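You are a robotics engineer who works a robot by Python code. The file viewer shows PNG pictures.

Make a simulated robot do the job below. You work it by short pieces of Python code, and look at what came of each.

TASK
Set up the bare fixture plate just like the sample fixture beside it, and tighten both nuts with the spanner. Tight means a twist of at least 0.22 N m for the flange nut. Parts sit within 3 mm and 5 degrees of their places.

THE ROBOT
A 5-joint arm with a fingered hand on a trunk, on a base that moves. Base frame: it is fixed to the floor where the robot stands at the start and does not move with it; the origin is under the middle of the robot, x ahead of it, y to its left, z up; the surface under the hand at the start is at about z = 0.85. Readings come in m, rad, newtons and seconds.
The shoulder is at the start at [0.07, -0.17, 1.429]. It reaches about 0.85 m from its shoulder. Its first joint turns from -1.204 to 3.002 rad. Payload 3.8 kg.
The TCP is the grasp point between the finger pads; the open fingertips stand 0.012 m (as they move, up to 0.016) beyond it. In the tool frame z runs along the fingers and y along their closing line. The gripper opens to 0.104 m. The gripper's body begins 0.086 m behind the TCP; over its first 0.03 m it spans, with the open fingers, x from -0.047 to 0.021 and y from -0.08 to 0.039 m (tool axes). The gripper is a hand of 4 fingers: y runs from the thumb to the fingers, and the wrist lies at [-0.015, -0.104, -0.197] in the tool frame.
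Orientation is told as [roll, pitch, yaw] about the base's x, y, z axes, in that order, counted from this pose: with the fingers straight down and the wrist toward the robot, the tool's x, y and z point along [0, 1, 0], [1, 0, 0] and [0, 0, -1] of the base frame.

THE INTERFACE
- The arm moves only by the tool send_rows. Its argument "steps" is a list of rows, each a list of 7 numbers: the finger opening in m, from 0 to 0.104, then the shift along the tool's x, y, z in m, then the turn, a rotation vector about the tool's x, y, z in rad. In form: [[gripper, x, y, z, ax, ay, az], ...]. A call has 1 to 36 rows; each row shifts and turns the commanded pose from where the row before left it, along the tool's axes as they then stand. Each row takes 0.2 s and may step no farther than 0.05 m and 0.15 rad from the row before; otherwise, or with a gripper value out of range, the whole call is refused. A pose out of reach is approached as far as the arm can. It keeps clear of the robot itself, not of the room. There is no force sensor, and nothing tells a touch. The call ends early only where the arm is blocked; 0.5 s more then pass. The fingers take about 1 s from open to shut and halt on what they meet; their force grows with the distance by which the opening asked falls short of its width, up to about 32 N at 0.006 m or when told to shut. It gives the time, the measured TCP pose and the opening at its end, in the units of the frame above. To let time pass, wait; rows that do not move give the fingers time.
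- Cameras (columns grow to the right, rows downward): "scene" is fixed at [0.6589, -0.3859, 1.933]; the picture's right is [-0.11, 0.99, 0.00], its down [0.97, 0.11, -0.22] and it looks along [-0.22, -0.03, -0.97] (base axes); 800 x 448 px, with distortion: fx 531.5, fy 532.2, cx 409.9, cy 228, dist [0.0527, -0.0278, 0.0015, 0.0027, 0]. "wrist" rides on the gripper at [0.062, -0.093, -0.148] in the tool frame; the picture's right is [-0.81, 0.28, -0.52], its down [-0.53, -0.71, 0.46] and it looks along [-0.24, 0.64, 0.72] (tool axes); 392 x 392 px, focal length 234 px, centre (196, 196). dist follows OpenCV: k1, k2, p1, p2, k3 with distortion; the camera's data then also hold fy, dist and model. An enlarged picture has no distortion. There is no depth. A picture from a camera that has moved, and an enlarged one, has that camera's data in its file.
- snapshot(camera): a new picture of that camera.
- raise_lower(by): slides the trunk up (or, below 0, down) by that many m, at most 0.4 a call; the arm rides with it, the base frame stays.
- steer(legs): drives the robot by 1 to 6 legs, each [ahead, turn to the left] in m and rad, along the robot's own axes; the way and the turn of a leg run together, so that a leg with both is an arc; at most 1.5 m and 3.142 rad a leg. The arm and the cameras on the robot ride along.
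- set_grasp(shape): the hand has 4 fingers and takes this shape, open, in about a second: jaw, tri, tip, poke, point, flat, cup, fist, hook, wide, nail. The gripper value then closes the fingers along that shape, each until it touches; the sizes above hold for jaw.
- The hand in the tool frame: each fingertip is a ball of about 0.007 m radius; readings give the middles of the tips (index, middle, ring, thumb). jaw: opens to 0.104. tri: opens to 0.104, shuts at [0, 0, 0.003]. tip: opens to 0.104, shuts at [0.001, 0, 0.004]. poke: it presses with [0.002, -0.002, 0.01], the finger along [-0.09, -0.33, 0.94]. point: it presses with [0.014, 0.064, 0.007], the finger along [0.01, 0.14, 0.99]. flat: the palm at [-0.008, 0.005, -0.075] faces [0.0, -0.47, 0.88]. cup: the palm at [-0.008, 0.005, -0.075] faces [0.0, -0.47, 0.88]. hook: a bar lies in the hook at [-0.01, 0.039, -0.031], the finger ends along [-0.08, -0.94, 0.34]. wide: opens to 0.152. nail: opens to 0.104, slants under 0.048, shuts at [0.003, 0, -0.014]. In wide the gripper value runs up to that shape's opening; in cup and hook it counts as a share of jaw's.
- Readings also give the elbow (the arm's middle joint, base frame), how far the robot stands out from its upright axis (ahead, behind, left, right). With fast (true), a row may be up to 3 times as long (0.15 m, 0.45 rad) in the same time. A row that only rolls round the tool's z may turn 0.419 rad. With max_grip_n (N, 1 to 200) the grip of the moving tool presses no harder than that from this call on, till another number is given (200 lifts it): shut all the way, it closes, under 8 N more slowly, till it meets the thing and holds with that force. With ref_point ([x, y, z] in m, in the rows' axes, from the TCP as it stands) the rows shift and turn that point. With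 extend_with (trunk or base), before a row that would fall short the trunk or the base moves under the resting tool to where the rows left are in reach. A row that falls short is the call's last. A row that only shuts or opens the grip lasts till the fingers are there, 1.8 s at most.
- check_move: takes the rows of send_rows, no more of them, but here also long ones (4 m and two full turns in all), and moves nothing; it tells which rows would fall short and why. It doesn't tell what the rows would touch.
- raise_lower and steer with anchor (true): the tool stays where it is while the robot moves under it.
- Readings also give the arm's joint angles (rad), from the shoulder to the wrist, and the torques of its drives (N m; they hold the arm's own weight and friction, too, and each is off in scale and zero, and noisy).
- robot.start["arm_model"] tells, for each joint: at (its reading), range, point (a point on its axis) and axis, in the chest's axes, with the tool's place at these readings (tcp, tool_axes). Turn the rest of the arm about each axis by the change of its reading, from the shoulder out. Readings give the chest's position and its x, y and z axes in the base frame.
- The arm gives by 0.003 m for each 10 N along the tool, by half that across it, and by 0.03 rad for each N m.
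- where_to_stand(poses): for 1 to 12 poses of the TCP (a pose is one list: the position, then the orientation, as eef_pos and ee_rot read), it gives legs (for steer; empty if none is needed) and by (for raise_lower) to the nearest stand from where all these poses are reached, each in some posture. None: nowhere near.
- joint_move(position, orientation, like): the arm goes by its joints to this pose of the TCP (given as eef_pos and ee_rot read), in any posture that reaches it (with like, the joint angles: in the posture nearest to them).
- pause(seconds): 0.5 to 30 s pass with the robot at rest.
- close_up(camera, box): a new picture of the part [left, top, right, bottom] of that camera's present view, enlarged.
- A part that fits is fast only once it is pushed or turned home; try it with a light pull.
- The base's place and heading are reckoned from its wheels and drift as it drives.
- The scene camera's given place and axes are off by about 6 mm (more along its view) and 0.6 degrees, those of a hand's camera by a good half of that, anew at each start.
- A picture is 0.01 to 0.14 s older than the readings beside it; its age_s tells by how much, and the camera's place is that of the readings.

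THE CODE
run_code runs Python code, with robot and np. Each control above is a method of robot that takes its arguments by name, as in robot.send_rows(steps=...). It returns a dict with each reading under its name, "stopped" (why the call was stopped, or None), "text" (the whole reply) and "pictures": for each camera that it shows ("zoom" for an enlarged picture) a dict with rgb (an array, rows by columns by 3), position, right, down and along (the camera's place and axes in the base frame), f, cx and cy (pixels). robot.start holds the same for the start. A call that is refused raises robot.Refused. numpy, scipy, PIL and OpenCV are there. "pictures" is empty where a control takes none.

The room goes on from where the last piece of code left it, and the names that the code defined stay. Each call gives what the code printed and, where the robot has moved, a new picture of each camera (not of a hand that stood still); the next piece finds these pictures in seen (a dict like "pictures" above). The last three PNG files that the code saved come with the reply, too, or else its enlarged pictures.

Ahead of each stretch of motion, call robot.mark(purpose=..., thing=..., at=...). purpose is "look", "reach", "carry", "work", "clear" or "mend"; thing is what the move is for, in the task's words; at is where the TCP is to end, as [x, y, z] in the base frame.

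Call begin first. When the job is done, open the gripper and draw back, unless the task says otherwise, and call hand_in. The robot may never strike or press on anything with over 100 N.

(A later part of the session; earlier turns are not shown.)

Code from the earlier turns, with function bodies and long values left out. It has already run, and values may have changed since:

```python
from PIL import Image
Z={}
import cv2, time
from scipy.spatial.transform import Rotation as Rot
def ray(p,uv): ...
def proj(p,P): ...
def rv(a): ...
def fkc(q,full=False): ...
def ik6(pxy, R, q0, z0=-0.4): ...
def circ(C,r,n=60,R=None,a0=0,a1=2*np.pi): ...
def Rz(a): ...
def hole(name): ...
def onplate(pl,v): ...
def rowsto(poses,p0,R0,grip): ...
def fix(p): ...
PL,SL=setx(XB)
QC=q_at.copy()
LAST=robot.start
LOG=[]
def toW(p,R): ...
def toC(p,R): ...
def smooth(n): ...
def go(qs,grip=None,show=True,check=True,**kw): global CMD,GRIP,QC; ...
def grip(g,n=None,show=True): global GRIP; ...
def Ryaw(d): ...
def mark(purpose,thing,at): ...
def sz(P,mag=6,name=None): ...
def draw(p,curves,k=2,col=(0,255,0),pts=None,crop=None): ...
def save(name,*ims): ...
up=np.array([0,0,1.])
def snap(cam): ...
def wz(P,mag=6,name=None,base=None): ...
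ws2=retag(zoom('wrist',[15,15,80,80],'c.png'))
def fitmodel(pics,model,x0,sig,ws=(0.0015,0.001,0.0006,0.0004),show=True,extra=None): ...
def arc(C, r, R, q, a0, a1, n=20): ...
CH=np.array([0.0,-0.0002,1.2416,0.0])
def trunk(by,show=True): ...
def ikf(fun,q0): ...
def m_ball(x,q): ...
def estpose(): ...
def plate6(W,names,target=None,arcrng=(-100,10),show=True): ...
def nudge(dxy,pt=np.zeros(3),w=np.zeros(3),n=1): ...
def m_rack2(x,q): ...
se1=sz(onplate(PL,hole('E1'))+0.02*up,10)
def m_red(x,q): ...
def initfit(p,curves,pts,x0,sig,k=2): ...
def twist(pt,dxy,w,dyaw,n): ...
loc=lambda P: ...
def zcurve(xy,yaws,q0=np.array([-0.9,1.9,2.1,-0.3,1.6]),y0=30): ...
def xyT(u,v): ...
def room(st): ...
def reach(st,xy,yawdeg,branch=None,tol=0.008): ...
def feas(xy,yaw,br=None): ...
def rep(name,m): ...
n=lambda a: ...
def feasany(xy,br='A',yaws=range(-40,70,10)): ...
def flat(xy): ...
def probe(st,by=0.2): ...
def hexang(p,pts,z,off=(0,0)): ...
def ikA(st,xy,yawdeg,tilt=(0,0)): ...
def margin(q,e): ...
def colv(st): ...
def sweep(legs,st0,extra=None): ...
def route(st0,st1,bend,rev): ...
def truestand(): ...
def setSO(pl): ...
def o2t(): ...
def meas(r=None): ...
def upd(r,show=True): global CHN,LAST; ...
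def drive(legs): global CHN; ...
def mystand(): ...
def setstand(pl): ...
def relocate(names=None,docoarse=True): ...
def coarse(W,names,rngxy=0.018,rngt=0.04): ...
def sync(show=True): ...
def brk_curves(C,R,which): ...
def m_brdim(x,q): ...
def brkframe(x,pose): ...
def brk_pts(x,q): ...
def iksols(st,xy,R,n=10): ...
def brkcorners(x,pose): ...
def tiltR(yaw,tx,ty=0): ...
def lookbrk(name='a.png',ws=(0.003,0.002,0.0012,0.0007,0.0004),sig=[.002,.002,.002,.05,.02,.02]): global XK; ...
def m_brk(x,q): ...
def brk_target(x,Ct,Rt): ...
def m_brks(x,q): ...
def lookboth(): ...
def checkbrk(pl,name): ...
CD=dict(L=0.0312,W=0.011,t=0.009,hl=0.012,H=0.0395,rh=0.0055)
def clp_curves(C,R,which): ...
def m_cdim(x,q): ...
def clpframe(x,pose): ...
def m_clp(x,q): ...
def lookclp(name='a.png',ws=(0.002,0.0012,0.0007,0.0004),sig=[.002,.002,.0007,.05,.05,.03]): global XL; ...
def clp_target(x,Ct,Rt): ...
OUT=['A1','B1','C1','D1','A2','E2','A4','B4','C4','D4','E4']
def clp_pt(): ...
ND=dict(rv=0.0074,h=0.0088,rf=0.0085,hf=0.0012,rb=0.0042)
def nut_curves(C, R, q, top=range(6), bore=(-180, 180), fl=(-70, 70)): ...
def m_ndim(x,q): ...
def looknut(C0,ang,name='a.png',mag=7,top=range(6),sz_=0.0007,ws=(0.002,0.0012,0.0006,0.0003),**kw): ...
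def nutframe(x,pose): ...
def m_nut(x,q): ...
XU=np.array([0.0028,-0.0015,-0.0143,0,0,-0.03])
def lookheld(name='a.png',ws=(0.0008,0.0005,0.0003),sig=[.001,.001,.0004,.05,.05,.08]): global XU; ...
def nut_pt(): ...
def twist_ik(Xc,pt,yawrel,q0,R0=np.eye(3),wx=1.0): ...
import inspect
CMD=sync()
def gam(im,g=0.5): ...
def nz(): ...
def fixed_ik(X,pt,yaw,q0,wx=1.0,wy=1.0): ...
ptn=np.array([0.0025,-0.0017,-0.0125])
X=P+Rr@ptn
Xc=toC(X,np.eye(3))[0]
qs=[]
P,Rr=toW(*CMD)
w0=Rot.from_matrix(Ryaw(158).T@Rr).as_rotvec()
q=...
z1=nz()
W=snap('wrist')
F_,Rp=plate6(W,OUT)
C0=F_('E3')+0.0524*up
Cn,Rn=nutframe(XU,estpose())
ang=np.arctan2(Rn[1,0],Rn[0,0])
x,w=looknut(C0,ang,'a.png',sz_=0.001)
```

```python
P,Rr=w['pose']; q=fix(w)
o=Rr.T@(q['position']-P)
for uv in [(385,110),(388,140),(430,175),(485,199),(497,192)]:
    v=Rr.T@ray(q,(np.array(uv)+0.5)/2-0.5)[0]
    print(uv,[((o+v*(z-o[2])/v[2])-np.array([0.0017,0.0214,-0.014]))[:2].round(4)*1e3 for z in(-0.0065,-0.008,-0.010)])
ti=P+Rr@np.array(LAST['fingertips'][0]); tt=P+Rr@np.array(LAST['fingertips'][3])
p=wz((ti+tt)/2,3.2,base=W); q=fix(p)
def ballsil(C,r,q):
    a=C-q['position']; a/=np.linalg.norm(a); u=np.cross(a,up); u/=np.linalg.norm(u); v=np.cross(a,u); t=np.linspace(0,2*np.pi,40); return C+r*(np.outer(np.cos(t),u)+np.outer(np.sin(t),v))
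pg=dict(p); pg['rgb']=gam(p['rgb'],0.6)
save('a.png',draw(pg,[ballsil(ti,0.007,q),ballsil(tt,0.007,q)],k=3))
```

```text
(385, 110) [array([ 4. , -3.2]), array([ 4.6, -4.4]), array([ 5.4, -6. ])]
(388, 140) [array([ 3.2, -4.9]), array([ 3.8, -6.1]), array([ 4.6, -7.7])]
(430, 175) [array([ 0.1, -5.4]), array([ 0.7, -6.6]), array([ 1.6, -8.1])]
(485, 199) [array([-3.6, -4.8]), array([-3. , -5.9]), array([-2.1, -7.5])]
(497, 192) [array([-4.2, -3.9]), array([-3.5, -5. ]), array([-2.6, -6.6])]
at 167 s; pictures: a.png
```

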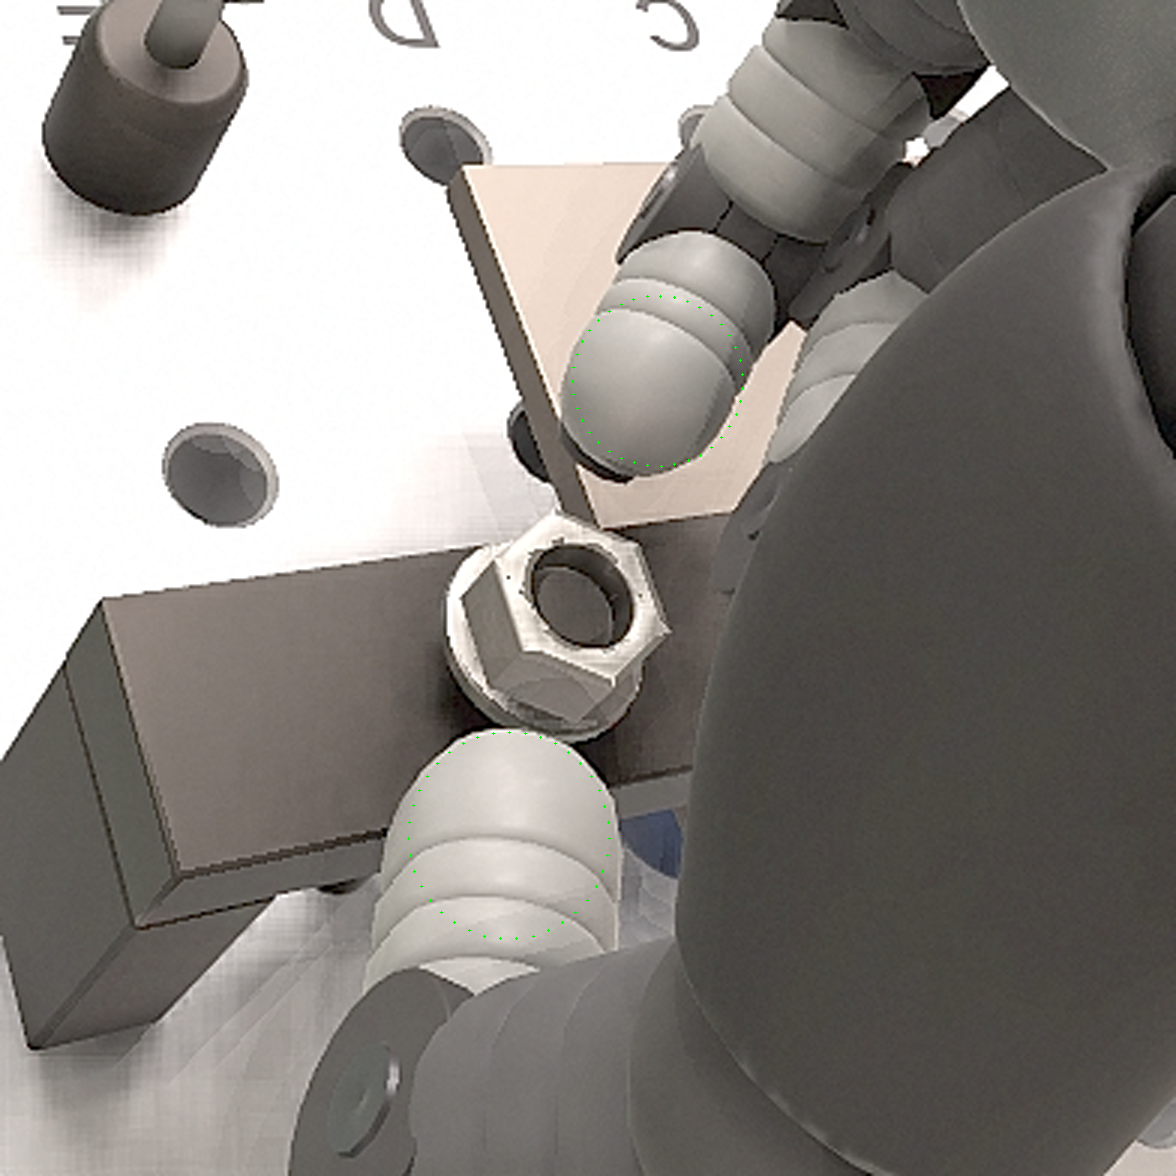

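```python
TIPX,TIPZ=0.002,-0.0144
def roll_pts(ncyc,R=0.0127,D=0.034,first=1):
    """list of (offset of the active tool point from the stud in tool-aligned x,y ; tool y of that point)"""
    out=[]; s=first
    for k in range(int(round(2*ncyc))):
        for th,r in [(72,0.0152),(54,R+0.0005),(32,R),(11,R),(-11,R),(-32,R),(-54,R+0.0005),(-72,0.0152)]:
            t=np.radians(th); out.append((s*r*np.sin(t),s*r*np.cos(t),s*D/2))
        out.append((-s*0.0146,0,0)); s=-s
    return out
def roll_qs(S,yaw,h0,h1,pts,q0,dzt=0,wx=1.0):
    Rn=Ryaw(yaw); qs=[]; ws=[]; q=q0
    for i,(x,y,ty) in enumerate(pts):
        h=h0+(h1-h0)*i/max(1,len(pts)-1)
        Xp=S+Rn@[x,y,0]+(h-dzt)*up
        q,w,e,nf=fixed_ik(Xp,np.array([TIPX,ty,TIPZ]),yaw,q,wx=wx); assert e<1e-4; qs.append(q); ws.append(w)
    return qs,np.array(ws)
SE=np.array([0.4096,-0.3591,0.8698])
for yaw,dzt in [(128,0.014),(128,0.017),(133,0.012),(133,0.014),(138,0.010)]:
    qs,ws=roll_qs(SE,yaw,0.0533,0.0523,roll_pts(1),QC,dzt)
    print(yaw,dzt,'tilt x',ws[:,0].min().round(1),ws[:,0].max().round(1),'y',ws[:,1].min().round(1),ws[:,1].max().round(1))
print(ws.round(1).T)
```

```text
128 0.014 tilt x -6.5 5.6 y -2.9 4.6
128 0.017 tilt x -5.9 6.9 y -3.1 4.1
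133 0.012 tilt x -6.0 5.8 y -2.7 3.7
133 0.014 tilt x -5.6 6.5 y -2.8 3.4
138 0.01 tilt x -5.7 5.8 y -2.4 2.9
[[-5.7 -4.5 -3.3 -2.  -0.8  0.1  0.7  1.3  3.2  5.8  3.9  2.1  0.5 -0.9 -1.8 -2.4 -2.9 -4.4]
 [ 2.9  2.3  1.6  1.   0.4 -0.  -0.3 -0.6 -1.4 -2.4 -1.8 -1.1 -0.3  0.5  1.1  1.5  1.9  2.6]
 [-0.  -0.  -0.  -0.  -0.   0.   0.   0.   0.  -0.   0.   0.   0.  -0.  -0.  -0.  -0.  -0. ]]
at 167 s; pictures: none, as the robot has not moved
```

```python
def lead_in(q0,q1,n,pt=np.array([TIPX,0,TIPZ])):
    Pa,Ra=toW(*fkc(q0)); Pb,Rb=toW(*fkc(q1)); Xa,Xb=Pa+Ra@pt,Pb+Rb@pt; w=Rot.from_matrix(Rb@Ra.T).as_rotvec(); out=[]
    for s_ in np.linspace(0,1,n+1)[1:-1]:
        Rs=rv(w*s_)@Ra; Xs=Xa+(Xb-Xa)*s_
        q,_=ikf(lambda P,R:np.r_[(P+R@pt-Xs)*300,Rot.from_matrix(R@Rs.T).as_rotvec()],q0+(q1-q0)*s_); out.append(q)
    return out
def rowsize(qs):
    rows=np.array(rowsto([fkc(q) for q in qs],*CMD,0)); return np.linalg.norm(rows[:,1:4],axis=1).max().round(4),np.linalg.norm(rows[:,4:],axis=1).max().round(3)
mark('work','first flange nut',SE+0.038*up)
trunk(0.013)
qs,ws=roll_qs(SE,133,0.0533,0.0523,roll_pts(1),QC)
qs=lead_in(QC,qs[0],4)+qs; print(rowsize(qs),len(qs))
go(qs,grip=[0.019]*len(qs))
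print(LAST['fingertips'])
W=snap('wrist'); F_,Rp=plate6(W,OUT); print(F_('E3'))
p=wz(F_('E3')+0.048*up,6,base=W); q=fix(p)
save('a.png',draw(p,[circ(F_('E3')+0.0528*up,0.0043,24,Rp),circ(F_('E3')+0.051*up,0.003,24,Rp)]))
```

```text
t 168.2 stop None pos [ 0.4104 -0.3572  0.9201] rpy [  8.02  -3.15 119.93] open 0.028 err mm [ 1.4 -0.5  0.5] deg [-0.19  0.37  0.15] tq [ 9.57  7.76 -0.79  0.56  0.11]
(np.float64(0.0119), np.float64(0.059)) 21
t 172.8 stop None pos [ 0.3991 -0.3675  0.9067] rpy [  2.98  -4.35 133.16] open 0.0198 err mm [ 0.  -0.1 -1. ] deg [0.02 0.02 0.27] tq [ 9.51  7.28 -0.3   0.54  0.11]
[[0.0029, 0.0171, -0.0138], [-0.0084, -0.0034, -0.0472], [-0.0245, -0.007, -0.0562], [0.0029, -0.0181, -0.0145]]
plate6 mm/mrad [ 1.31  2.22  0.53 -0.37 -0.21  3.6 ] ['E2', 'A4', 'B4', 'C4', 'E4'] rms 0.22
[ 0.4095 -0.3589  0.8703]
at 173 s; pictures: scene, wrist, a.png
```

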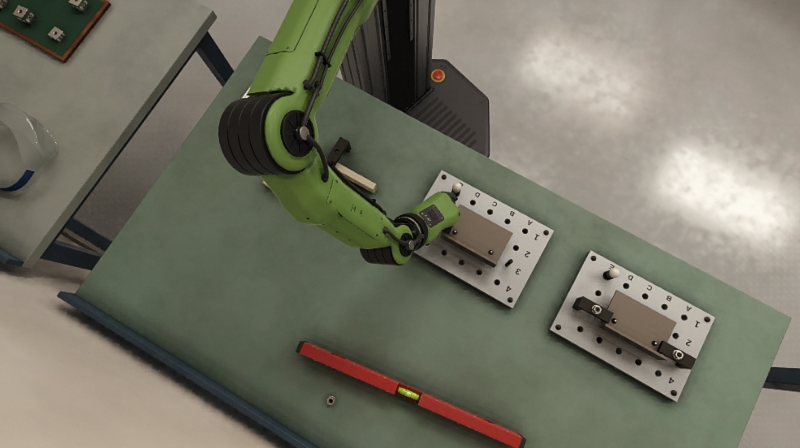

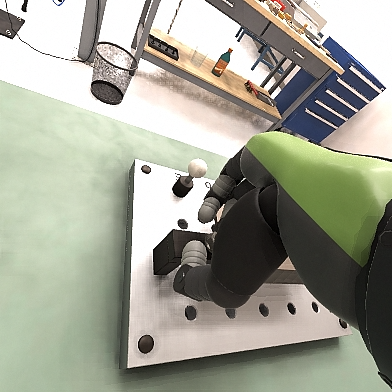

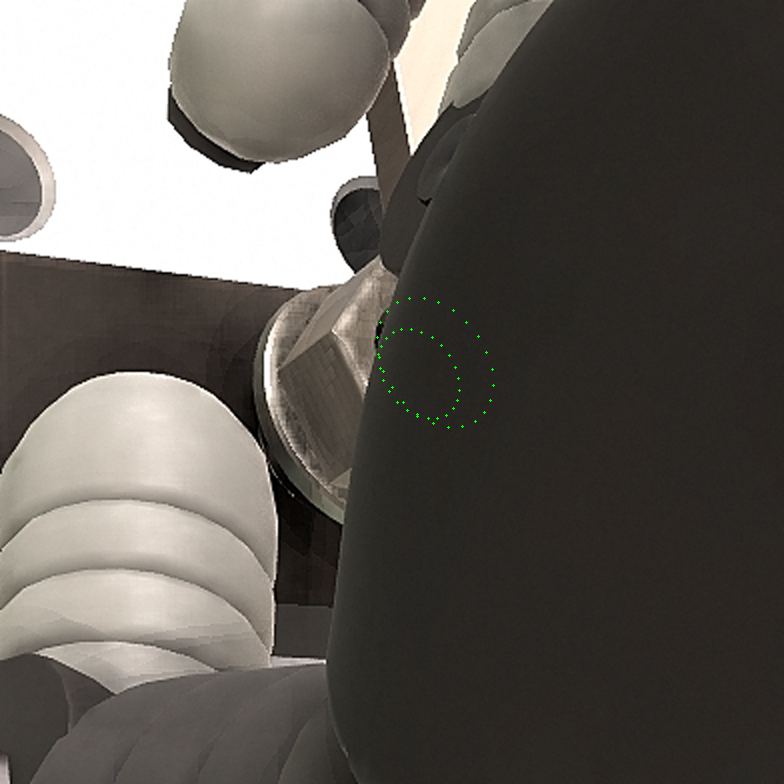

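```python
q=fix(p); S_=F_('E3')
def height_at(q,uv,S_,r,k=2):
    # heights at which the ray passes at distance r from the stud axis
    v=ray(q,(np.array(uv,float)+0.5)/k-0.5)[0]; o=q['position']-S_; a=v[:2]@v[:2]; b=2*o[:2]@v[:2]; c=o[:2]@o[:2]-r*r; d=b*b-4*a*c
    if d<0: return None
    out=[]
    for t in ((-b-np.sqrt(d))/2/a,(-b+np.sqrt(d))/2/a):
        Pp=o+t*v; out.append((round(Pp[2]*1e3,2),round(np.degrees(np.arctan2(Pp[1],Pp[0])),1)))
    return out
for uv in [(253,380),(262,430),(300,495),(340,523)]: print('rim',uv,height_at(q,uv,S_,0.0083))
for uv in [(333,330),(381,257)]: print('corner',uv,height_at(q,uv,S_,ND['rv']))
print(ND)
```

```text
rim (253, 380) [(np.float64(44.76), np.float64(-122.2)), (np.float64(31.3), np.float64(148.5))]
rim (262, 430) [(np.float64(44.74), np.float64(-99.2)), (np.float64(26.56), np.float64(122.8))]
rim (300, 495) [(np.float64(44.53), np.float64(-67.4)), (np.float64(25.48), np.float64(86.5))]
rim (340, 523) [(np.float64(44.76), np.float64(-46.5)), (np.float64(29.01), np.float64(62.8))]
corner (333, 330) [(np.float64(52.85), np.float64(-122.0)), (np.float64(41.32), np.float64(147.7))]
corner (381, 257) [(np.float64(57.36), np.float64(-145.8)), (np.float64(51.96), np.float64(173.1))]
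{'rv': 0.00753, 'h': 0.0082, 'rf': 0.00827, 'hf': 0.0012, 'rb': 0.0043}
at 173 s; pictures: none, as the robot has not moved
```

```python
print(CD); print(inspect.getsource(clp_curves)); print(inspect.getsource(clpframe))
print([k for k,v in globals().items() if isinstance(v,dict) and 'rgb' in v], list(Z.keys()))
p2=wz(S_+0.04*up+Rp@[0,-0.012,0],3.2,base=W); q=fix(p2)
Rc=Rp@Rz(np.pi/2)
pg=dict(p2); pg['rgb']=gam(p2['rgb'],0.6)
save('a.png',draw(pg,clp_curves(S_+0.0397*up,Rc),k=3))
sz(onplate(SL,hole('E3'))+0.045*up,12,'b.png')
```

```text
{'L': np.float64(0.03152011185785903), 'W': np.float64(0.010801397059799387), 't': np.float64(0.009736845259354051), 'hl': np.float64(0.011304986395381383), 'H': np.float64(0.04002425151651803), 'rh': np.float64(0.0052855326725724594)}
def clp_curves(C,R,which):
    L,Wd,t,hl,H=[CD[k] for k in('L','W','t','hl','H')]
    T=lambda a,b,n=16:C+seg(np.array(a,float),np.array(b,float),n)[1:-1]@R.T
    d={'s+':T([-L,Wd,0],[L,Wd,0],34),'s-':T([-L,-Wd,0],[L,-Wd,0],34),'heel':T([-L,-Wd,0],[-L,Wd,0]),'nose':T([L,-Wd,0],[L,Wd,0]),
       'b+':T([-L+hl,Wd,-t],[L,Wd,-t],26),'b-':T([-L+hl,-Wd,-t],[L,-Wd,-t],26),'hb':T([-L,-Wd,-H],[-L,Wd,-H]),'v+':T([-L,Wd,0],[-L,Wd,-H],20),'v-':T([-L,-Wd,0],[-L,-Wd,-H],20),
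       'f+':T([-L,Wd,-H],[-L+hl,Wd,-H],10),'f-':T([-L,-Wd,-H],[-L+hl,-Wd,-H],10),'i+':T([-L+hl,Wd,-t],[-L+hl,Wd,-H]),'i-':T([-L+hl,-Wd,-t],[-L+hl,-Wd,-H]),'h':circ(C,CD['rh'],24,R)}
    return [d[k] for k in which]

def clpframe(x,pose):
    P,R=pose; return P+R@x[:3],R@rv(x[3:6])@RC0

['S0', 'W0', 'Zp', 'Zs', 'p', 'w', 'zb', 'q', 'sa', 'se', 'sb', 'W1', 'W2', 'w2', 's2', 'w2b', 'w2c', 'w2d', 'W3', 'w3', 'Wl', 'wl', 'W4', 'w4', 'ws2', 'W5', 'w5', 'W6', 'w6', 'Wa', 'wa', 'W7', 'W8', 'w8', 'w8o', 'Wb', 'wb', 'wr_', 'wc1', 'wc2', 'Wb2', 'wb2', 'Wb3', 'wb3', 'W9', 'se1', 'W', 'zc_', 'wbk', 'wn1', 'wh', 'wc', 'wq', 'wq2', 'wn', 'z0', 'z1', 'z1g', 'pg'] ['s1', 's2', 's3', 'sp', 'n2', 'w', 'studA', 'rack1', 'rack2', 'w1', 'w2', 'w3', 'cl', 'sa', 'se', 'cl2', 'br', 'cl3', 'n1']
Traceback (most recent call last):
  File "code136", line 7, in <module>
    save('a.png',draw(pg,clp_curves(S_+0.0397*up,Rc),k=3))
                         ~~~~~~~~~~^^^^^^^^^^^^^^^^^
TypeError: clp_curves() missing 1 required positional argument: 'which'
at 173 s; pictures: 1306_zoom.png
```

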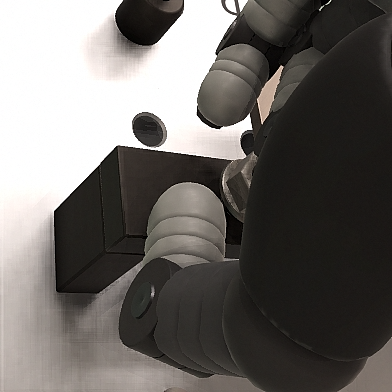

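```python
save('a.png',draw(pg,clp_curves(S_+0.040*up,Rc,['s+','s-','heel','b-','hb','v+','v-','f-']),k=3))
pz=sz(onplate(SL,hole('E3'))+0.045*up,12)
q=fix(pz); Cs=onplate(SL,hole('E3'))
save('b.png',cv2.resize(gam(pz['rgb'],0.7),None,fx=1.5,fy=1.5,interpolation=cv2.INTER_CUBIC))
print(proj(fix(W),onplate(SL,hole('E3'))+0.045*up))
save('c.png',cv2.resize(gam(ws2['rgb'],0.7),None,fx=2,fy=2,interpolation=cv2.INTER_CUBIC),cv2.resize(gam(se1['rgb'],0.7),None,fx=1.2,fy=1.2,interpolation=cv2.INTER_CUBIC))
```

```text
[407.2742 267.5786]
at 173 s; pictures: a.png, b.png, c.png
```

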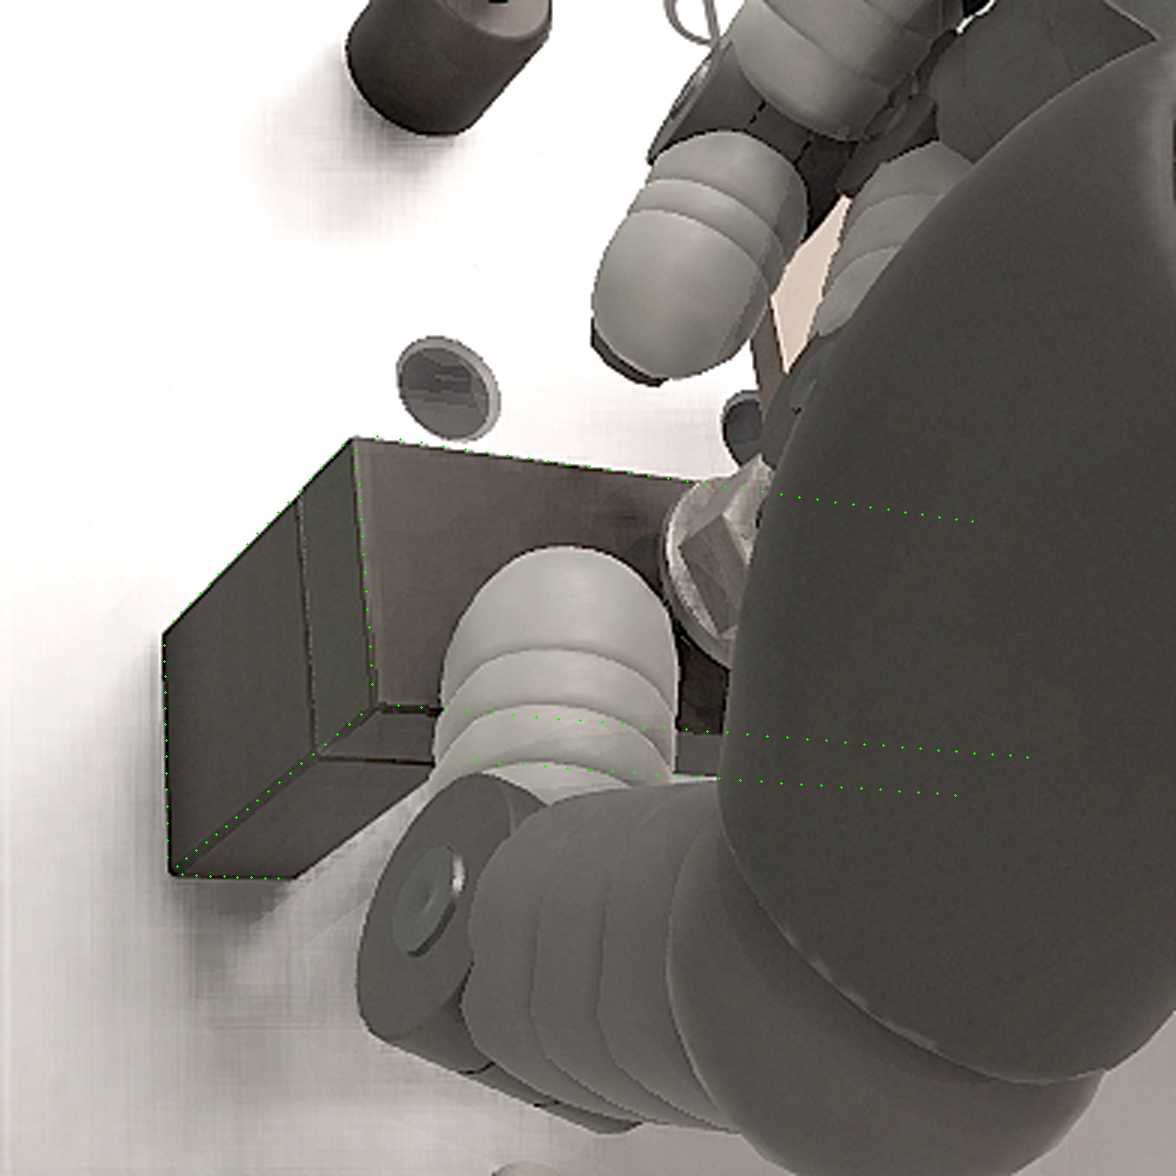

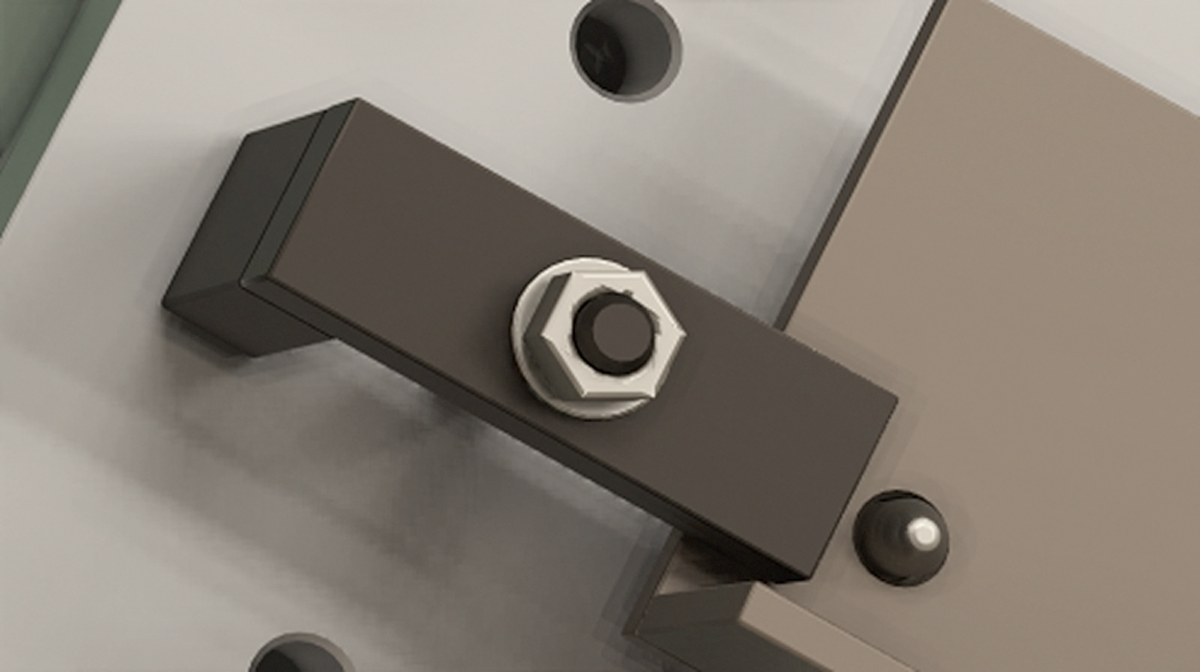

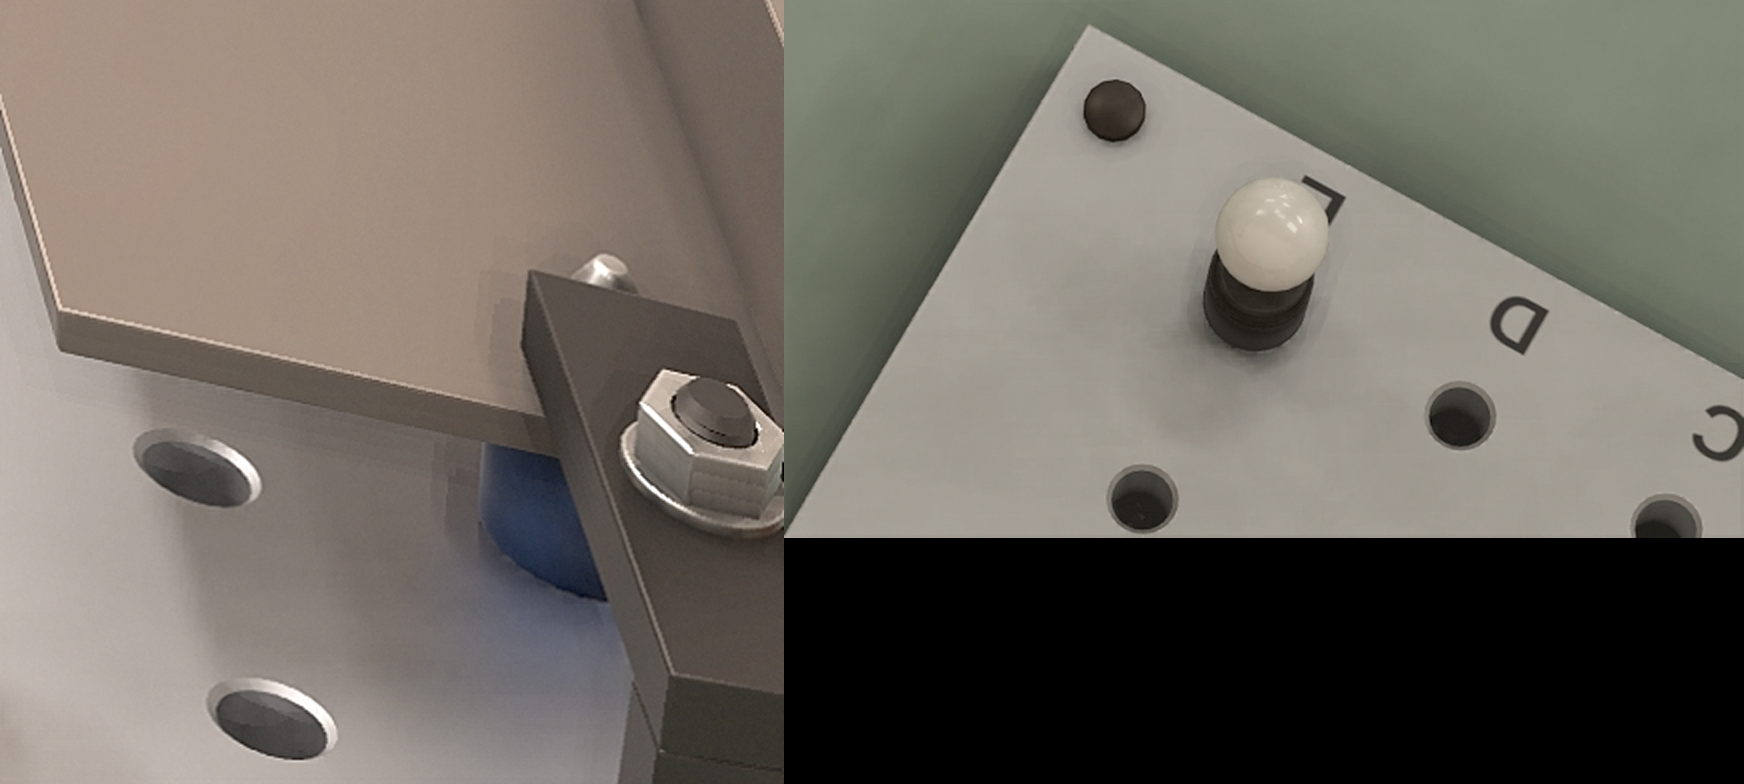

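```python
def nutview(name=None,mag=7,h=0.0528,fit=True,ang=None):
    W=snap('wrist'); F_,Rp=plate6(W,OUT,show=False); S_=F_('E3' if STUD=='E3' else 'A3')
    p=wz(S_+(h-0.003)*up,mag,base=W); return p,S_,Rp
STUD='E3'
pts=roll_pts(0.5); qs,ws=roll_qs(SE,133,0.0530,0.0528,pts,QC)
ims=[]; PV=[]
for a,b in [(0,4),(4,5),(5,6),(6,9)]:
    go(qs[a:b]); p,S_,Rp=nutview(); PV.append((p,S_,Rp)); ims.append(gam(p['rgb'],0.7)); print(LAST['fingertips'][0],LAST['opening'])
save('a.png',*ims)
save('b.png',draw(p,[circ(S_+0.0528*up,0.0043,24,Rp),circ(S_+0.051*up,0.003,24,Rp)]))
```

```text
t 174.1 stop None pos [ 0.4122 -0.3612  0.9079] rpy [  1.32  -2.23 132.82] open 0.0193 err mm [0.4 1.3 0.2] deg [ 0.    0.15 -0.16] tq [ 9.33  6.01 -1.    0.21  0.01]
[0.0029, 0.0171, -0.0138] 0.0193
t 174.8 stop None pos [ 0.4155 -0.3597  0.9079] rpy [  0.8   -1.03 132.82] open 0.019 err mm [-0.2 -0.4 -0.1] deg [-0.14  0.24 -0.17] tq [ 9.74  7.   -0.94  0.11  0.08]
[0.0008, 0.018, -0.0126] 0.019
t 175.5 stop None pos [ 0.4205 -0.3554  0.9075] rpy [ -0.06  -0.34 132.82] open 0.0196 err mm [ 0.3  2.3 -0.7] deg [ 0.23  0.03 -0.18] tq [ 9.61  6.51 -1.08  0.36  0.1 ]
[0.0008, 0.018, -0.0126] 0.0196
t 176.5 stop None pos [ 0.4227 -0.3474  0.9078] rpy [ -1.49   3.04 132.76] open 0.0189 err mm [ 0.1  0.7 -0.5] deg [-0.01  0.   -0.2 ] tq [10.16  5.73 -0.78  0.4   0.02]
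[0.0022, 0.015, -0.0139] 0.0189
at 177 s; pictures: scene, wrist, a.png, b.png
```

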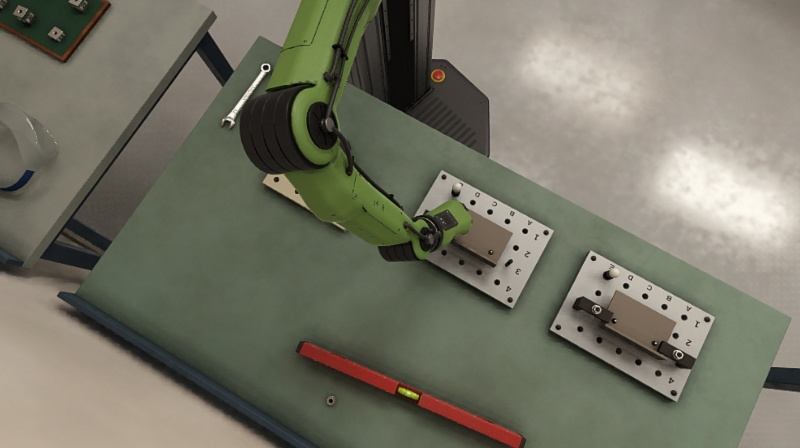

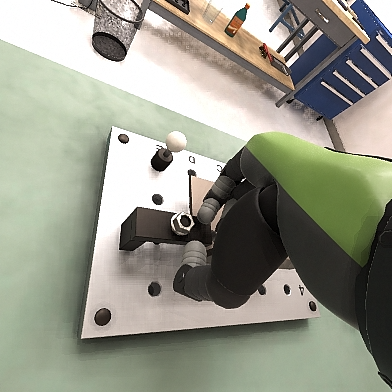

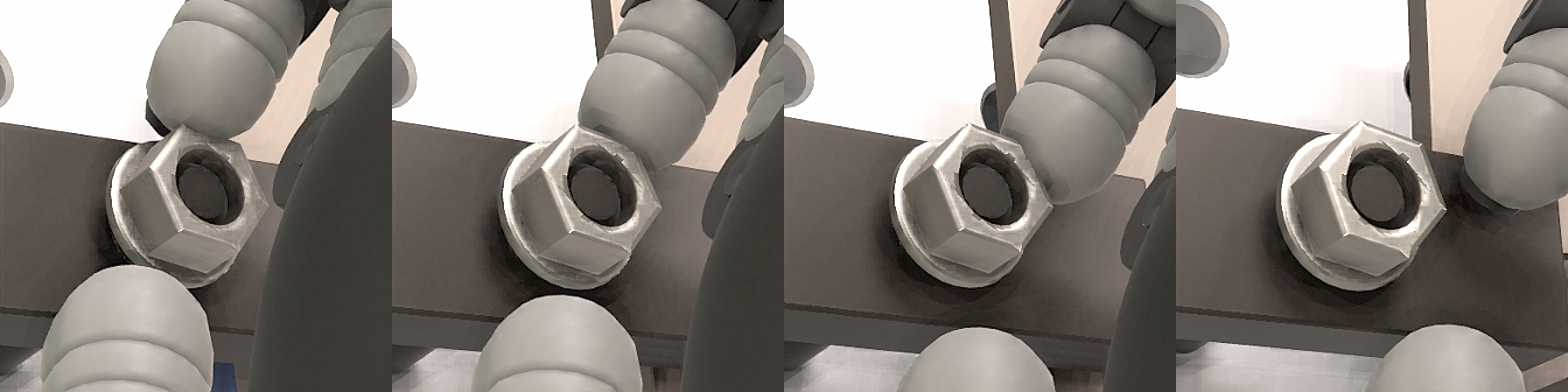

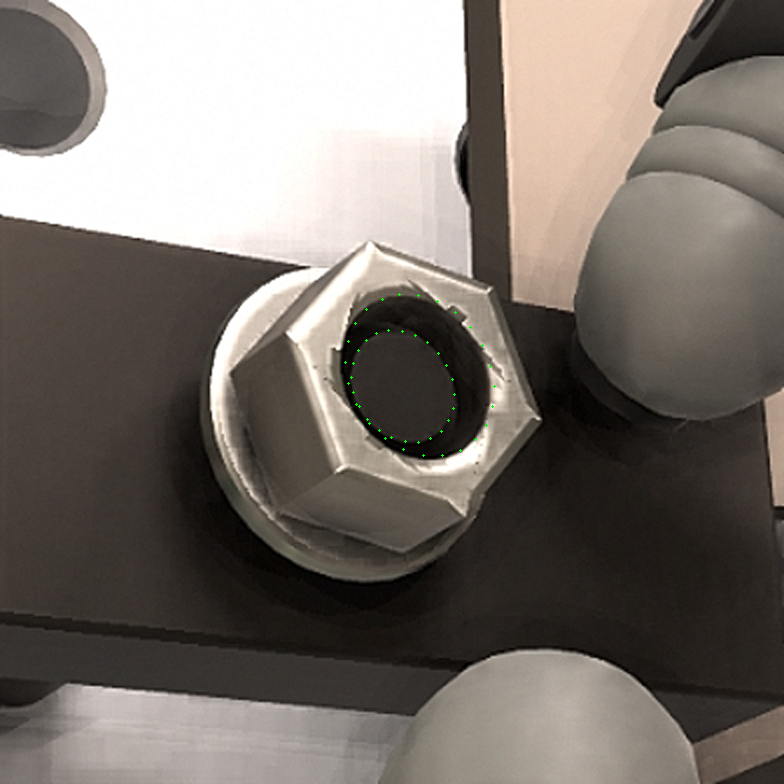

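```python
def nutfit(p,S_,h,ang,name=None,top=range(6),show=True,studarc=(100,260),ws=(0.0008,0.0005,0.0003)):
    """nut on the stud: x = [dx, dy, nut top height, angle]; stud tip circle at 51 mm ties the view down"""
    def m(x,q):
        B=S_+np.r_[x[:2],0]
        return nut_curves(B+x[2]*up,Rz(x[3]),q,top)+([arc(B+0.051*up,x[4],np.eye(3),q,*studarc,20)] if studarc else [])
    pg=dict(p); pg['rgb']=gam(p['rgb'],0.6)
    x=fitmodel([pg],m,[0,0,h,ang,0.003],[.001,.001,.002,.1,.00003],ws=ws,show=False)
    if show: print('dxy',(x[:2]*1e3).round(2),'top mm %.2f'%(x[2]*1e3),'angle %.1f'%(np.degrees(x[3])%60),'r',x[4].round(5))
    if name: save(name,draw(pg,m(x,fix(p))))
    return x
x0=nutfit(w,np.array([0.4095,-0.3591,0.8699]),0.0528,-2.5343,'a.png')
for p,S_,Rp in PV: x1=nutfit(p,S_,0.0527,np.radians(-126),'b.png')
```

```text
dxy [0.02 0.02] top mm 52.57 angle 35.0 r 0.003
dxy [-0.    0.05] top mm 52.42 angle 57.5 r 0.00301
dxy [0.13 0.08] top mm 52.40 angle 57.0 r 0.003
dxy [0.04 0.11] top mm 52.38 angle 56.7 r 0.003
dxy [ 0.03 -0.03] top mm 52.37 angle 57.3 r 0.003
at 177 s; pictures: a.png, b.png
```

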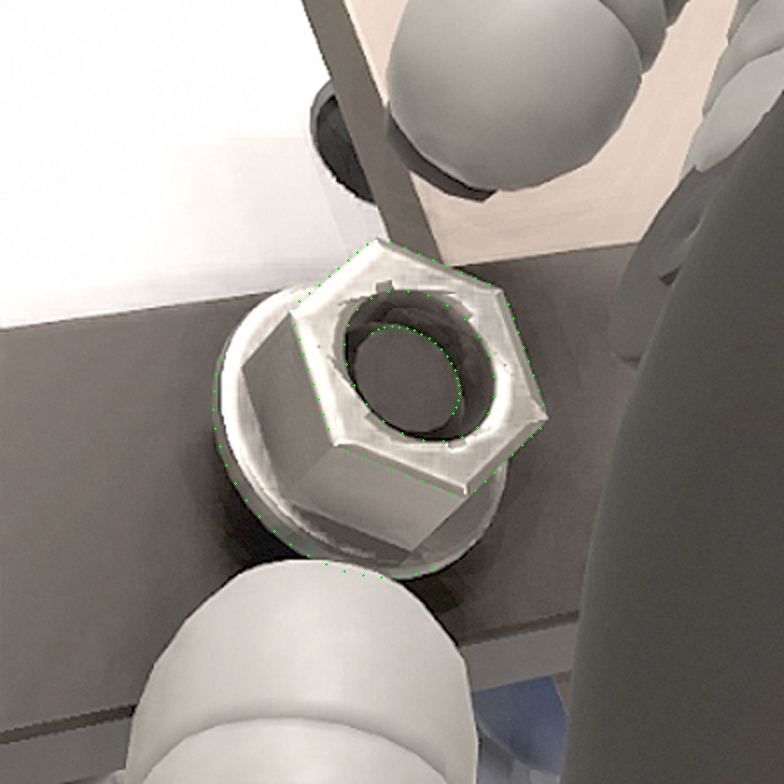

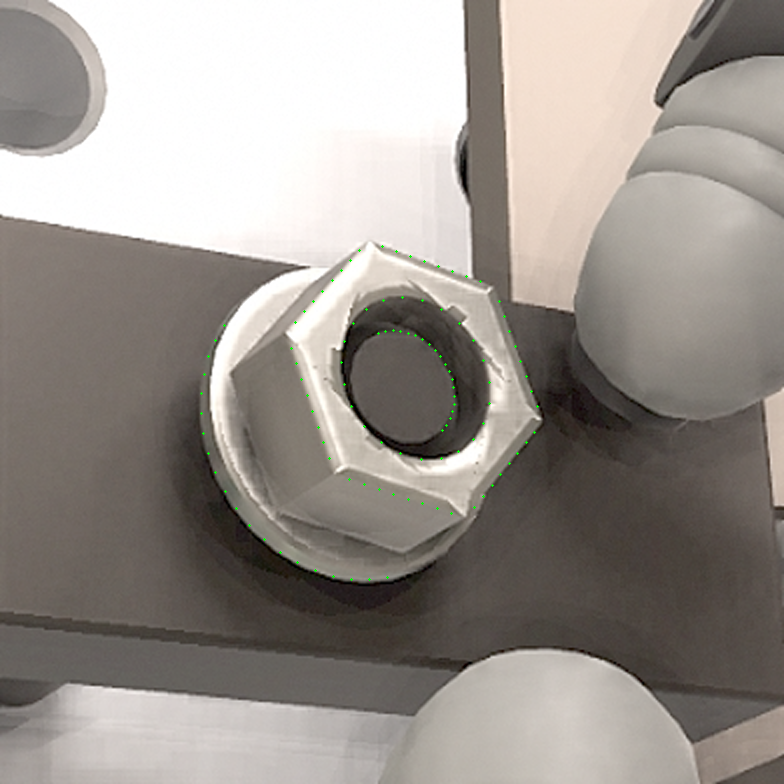

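```python
ims=[]
for p,S_,Rp in PV:
    P,Rr=p['pose']; q=fix(p)
    ti=P+Rr@[0.002,0.017,-0.0144]; tt=P+Rr@[0.002,-0.017,-0.0144]
    pg=dict(p); pg['rgb']=gam(p['rgb'],0.6)
    ims.append(draw(pg,[ballsil(ti,0.007,q),ballsil(tt,0.007,q)],k=2))
    print('nominal index rel. stud in tool',(Rr.T@(ti-S_-0.0524*up)*1e3).round(1))
save('a.png',ims[0],ims[1]); save('b.png',ims[2],ims[3])
```

```text
nominal index rel. stud in tool [ 2.5 13.7 -0.2]
nominal index rel. stud in tool [-2.8 13.2  0. ]
nominal index rel. stud in tool [-6.9 11.7  0.2]
nominal index rel. stud in tool [-15.1  17.9   1. ]
at 177 s; pictures: a.png, b.png
```

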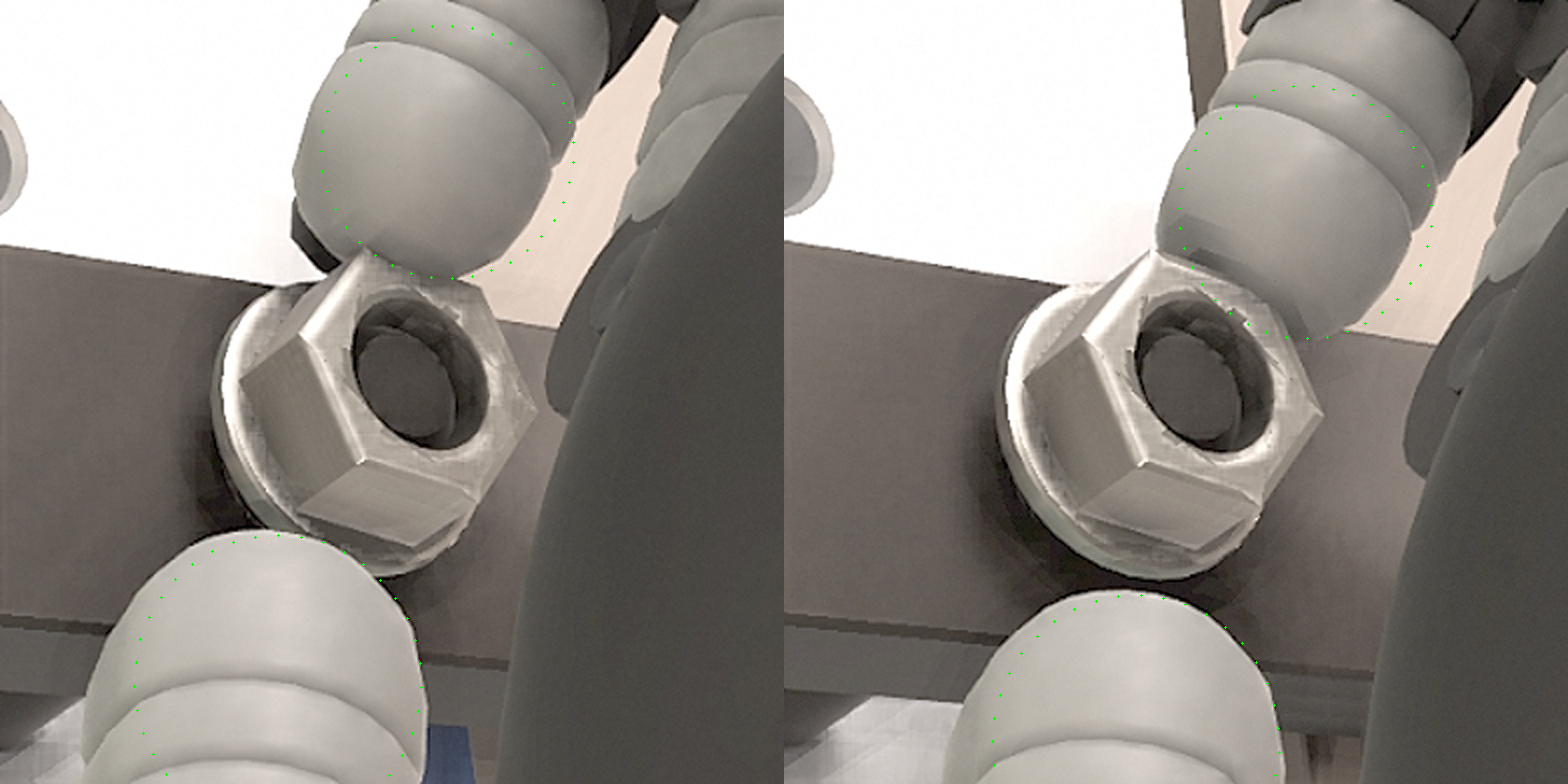

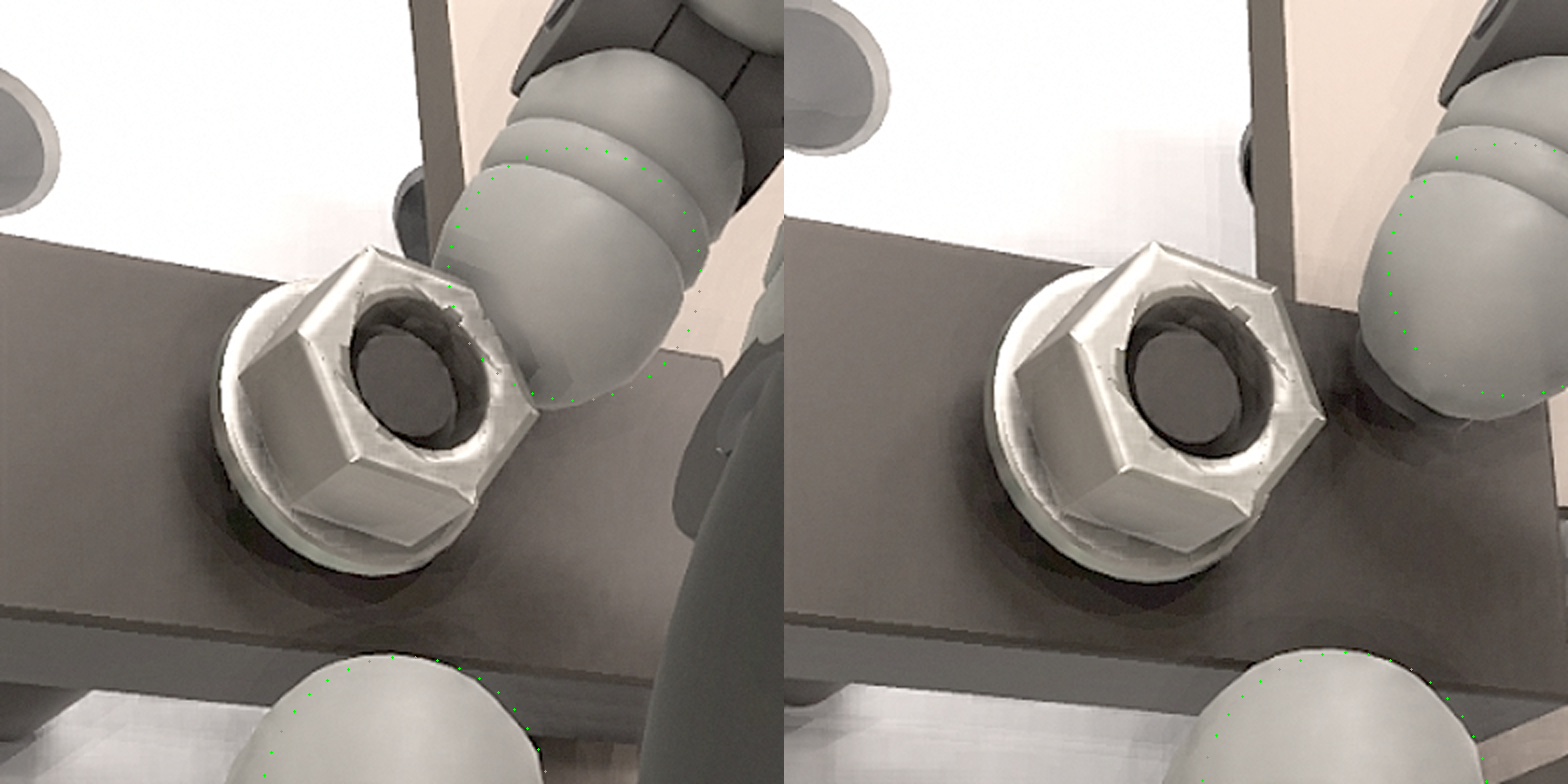

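```python
def Scmd(p,S_):
    """stud foot in the frame of the commanded pose, from a wrist view at the present pose"""
    P,Rr=p['pose']; Pc,Rc_=toW(*CMD); Xs=S_+0.05*up
    return Pc+Rc_@(Rr.T@(Xs-P))-0.05*up
p,S_,Rp=PV[-1]; S1=Scmd(p,S_); print(S1,SE,S_)
def roll_pts(ncyc,R=0.0105,D=0.0335,first=1):
    out=[]; s=first
    for k in range(int(round(2*ncyc))):
        for th,r in [(72,0.0150),(58,R+0.001),(35,R),(12,R),(-12,R),(-35,R),(-58,R+0.001),(-72,0.0150)]:
            t=np.radians(th); out.append((s*r*np.sin(t),s*r*np.cos(t),s*D/2))
        out.append((-s*0.0146,0,0)); s=-s
    return out
TIPX=0.0024
qs,ws=roll_qs(S1,133,0.0528,0.0522,roll_pts(1,first=-1),QC); print(ws[:,0].round(1),rowsize(qs))
go(qs)
p,S_,Rp=nutview(); save('a.png',cv2.resize(gam(p['rgb'],0.7),None,fx=2,fy=2,interpolation=cv2.INTER_CUBIC))
```

```text
[ 0.4098 -0.3601  0.8708] [ 0.4096 -0.3591  0.8698] [ 0.4098 -0.3598  0.8707]
[ 5.4  3.5  1.8  0.3 -0.9 -1.6 -2.1 -3.  -4.7 -5.9 -4.8 -3.7 -2.6 -1.5 -0.8 -0.3  0.7  2.7] (np.float64(0.0119), np.float64(0.045))
t 180.6 stop None pos [ 0.4224 -0.3491  0.9091] rpy [ -1.15   2.46 132.88] open 0.0189 err mm [-0.5 -0.3  0.4] deg [ 0.03  0.34 -0.1 ] tq [10.27  6.03 -0.76  0.28  0.06]
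at 181 s; pictures: scene, wrist, a.png
```

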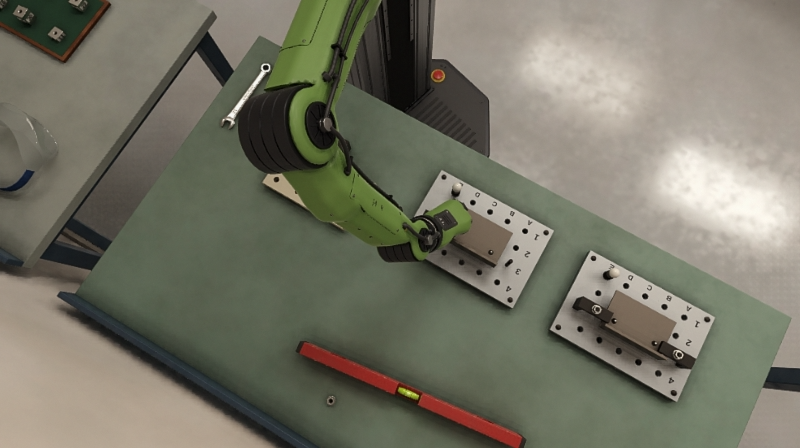

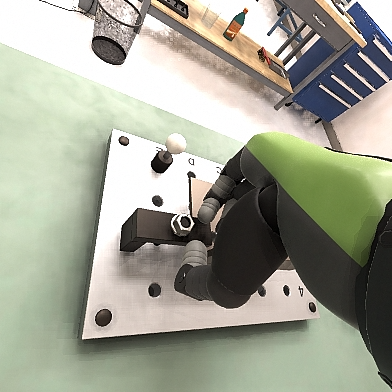

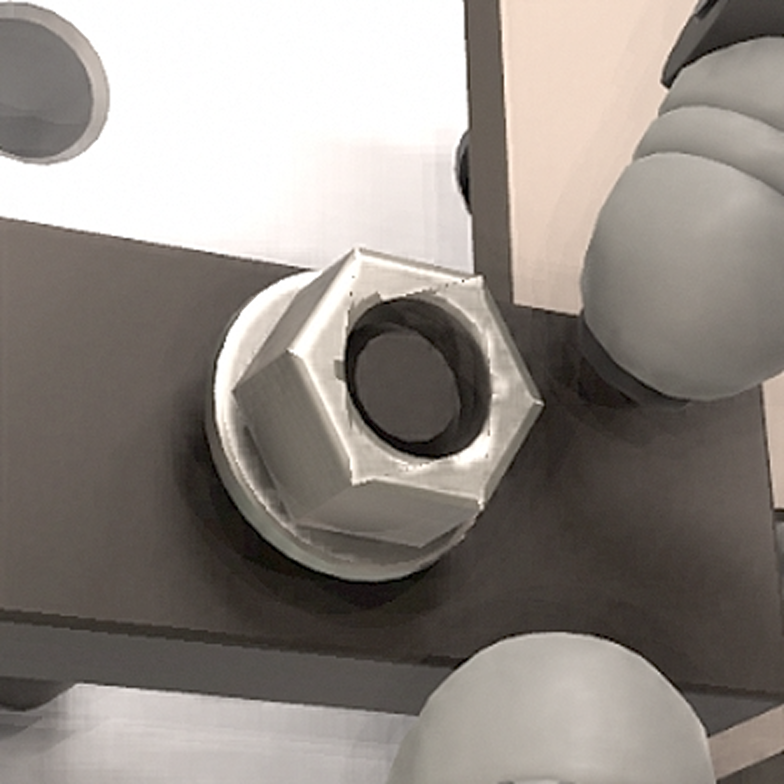

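```python
def nutang(p,S_,h):
    """corner angle by search over the edge strength"""
    q=fix(p); g=cv2.GaussianBlur(cv2.cvtColor(p['rgb'],cv2.COLOR_RGB2GRAY).astype(np.float32),(0,0),1.0)
    gx,gy=cv2.Sobel(g,cv2.CV_32F,1,0),cv2.Sobel(g,cv2.CV_32F,0,1); best=None
    for hh in np.arange(h-0.003,h+0.0011,0.0003):
        for a in np.radians(np.arange(0,60,2)):
            sc=0
            for c in nut_curves(S_+hh*up,Rz(a),q):
                uv=proj(q,c); t=np.gradient(uv,axis=0); nr=np.c_[t[:,1],-t[:,0]]; nr/=np.linalg.norm(nr,axis=1)[:,None]; i=np.clip(uv.round().astype(int),0,g.shape[0]-1)
                sc+=np.sqrt(np.abs(gx[i[:,1],i[:,0]]*nr[:,0]+gy[i[:,1],i[:,0]]*nr[:,1])).sum()
            if best is None or sc>best[0]: best=(sc,hh,a)
    return best[1:]
h_,a_=nutang(p,S_,0.0524); x1=nutfit(p,S_,h_,a_,'a.png'); print(Scmd(p,S_))
def unwrapnut(p,S_,x):
    q=fix(p); az=np.radians(np.arange(0,360,0.5)); rr=np.linspace(0.0036,0.0078,90)
    Pp=(S_+np.r_[x[:2],x[2]])[None,None]+np.stack([np.outer(rr,np.cos(az)),np.outer(rr,np.sin(az)),0*np.outer(rr,az)],-1)
    uv=proj(q,Pp.reshape(-1,3)).reshape(len(rr),len(az),2).astype(np.float32)
    return cv2.resize(cv2.remap(p['rgb'],uv[...,0],uv[...,1],cv2.INTER_CUBIC),None,fx=2,fy=2)
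xa=nutfit(PV[-1][0],PV[-1][1],0.0524,np.radians(57))
Image.fromarray(np.vstack([unwrapnut(w,np.array([0.4095,-0.3591,0.8699]),x0),unwrapnut(PV[-1][0],PV[-1][1],xa),unwrapnut(p,S_,x1)])).save('b.png')
```

```text
dxy [0.07 0.2 ] top mm 52.22 angle 4.4 r 0.003
[ 0.4106 -0.36    0.8694]
dxy [ 0.03 -0.03] top mm 52.37 angle 57.6 r 0.003
at 181 s; pictures: a.png, b.png
```

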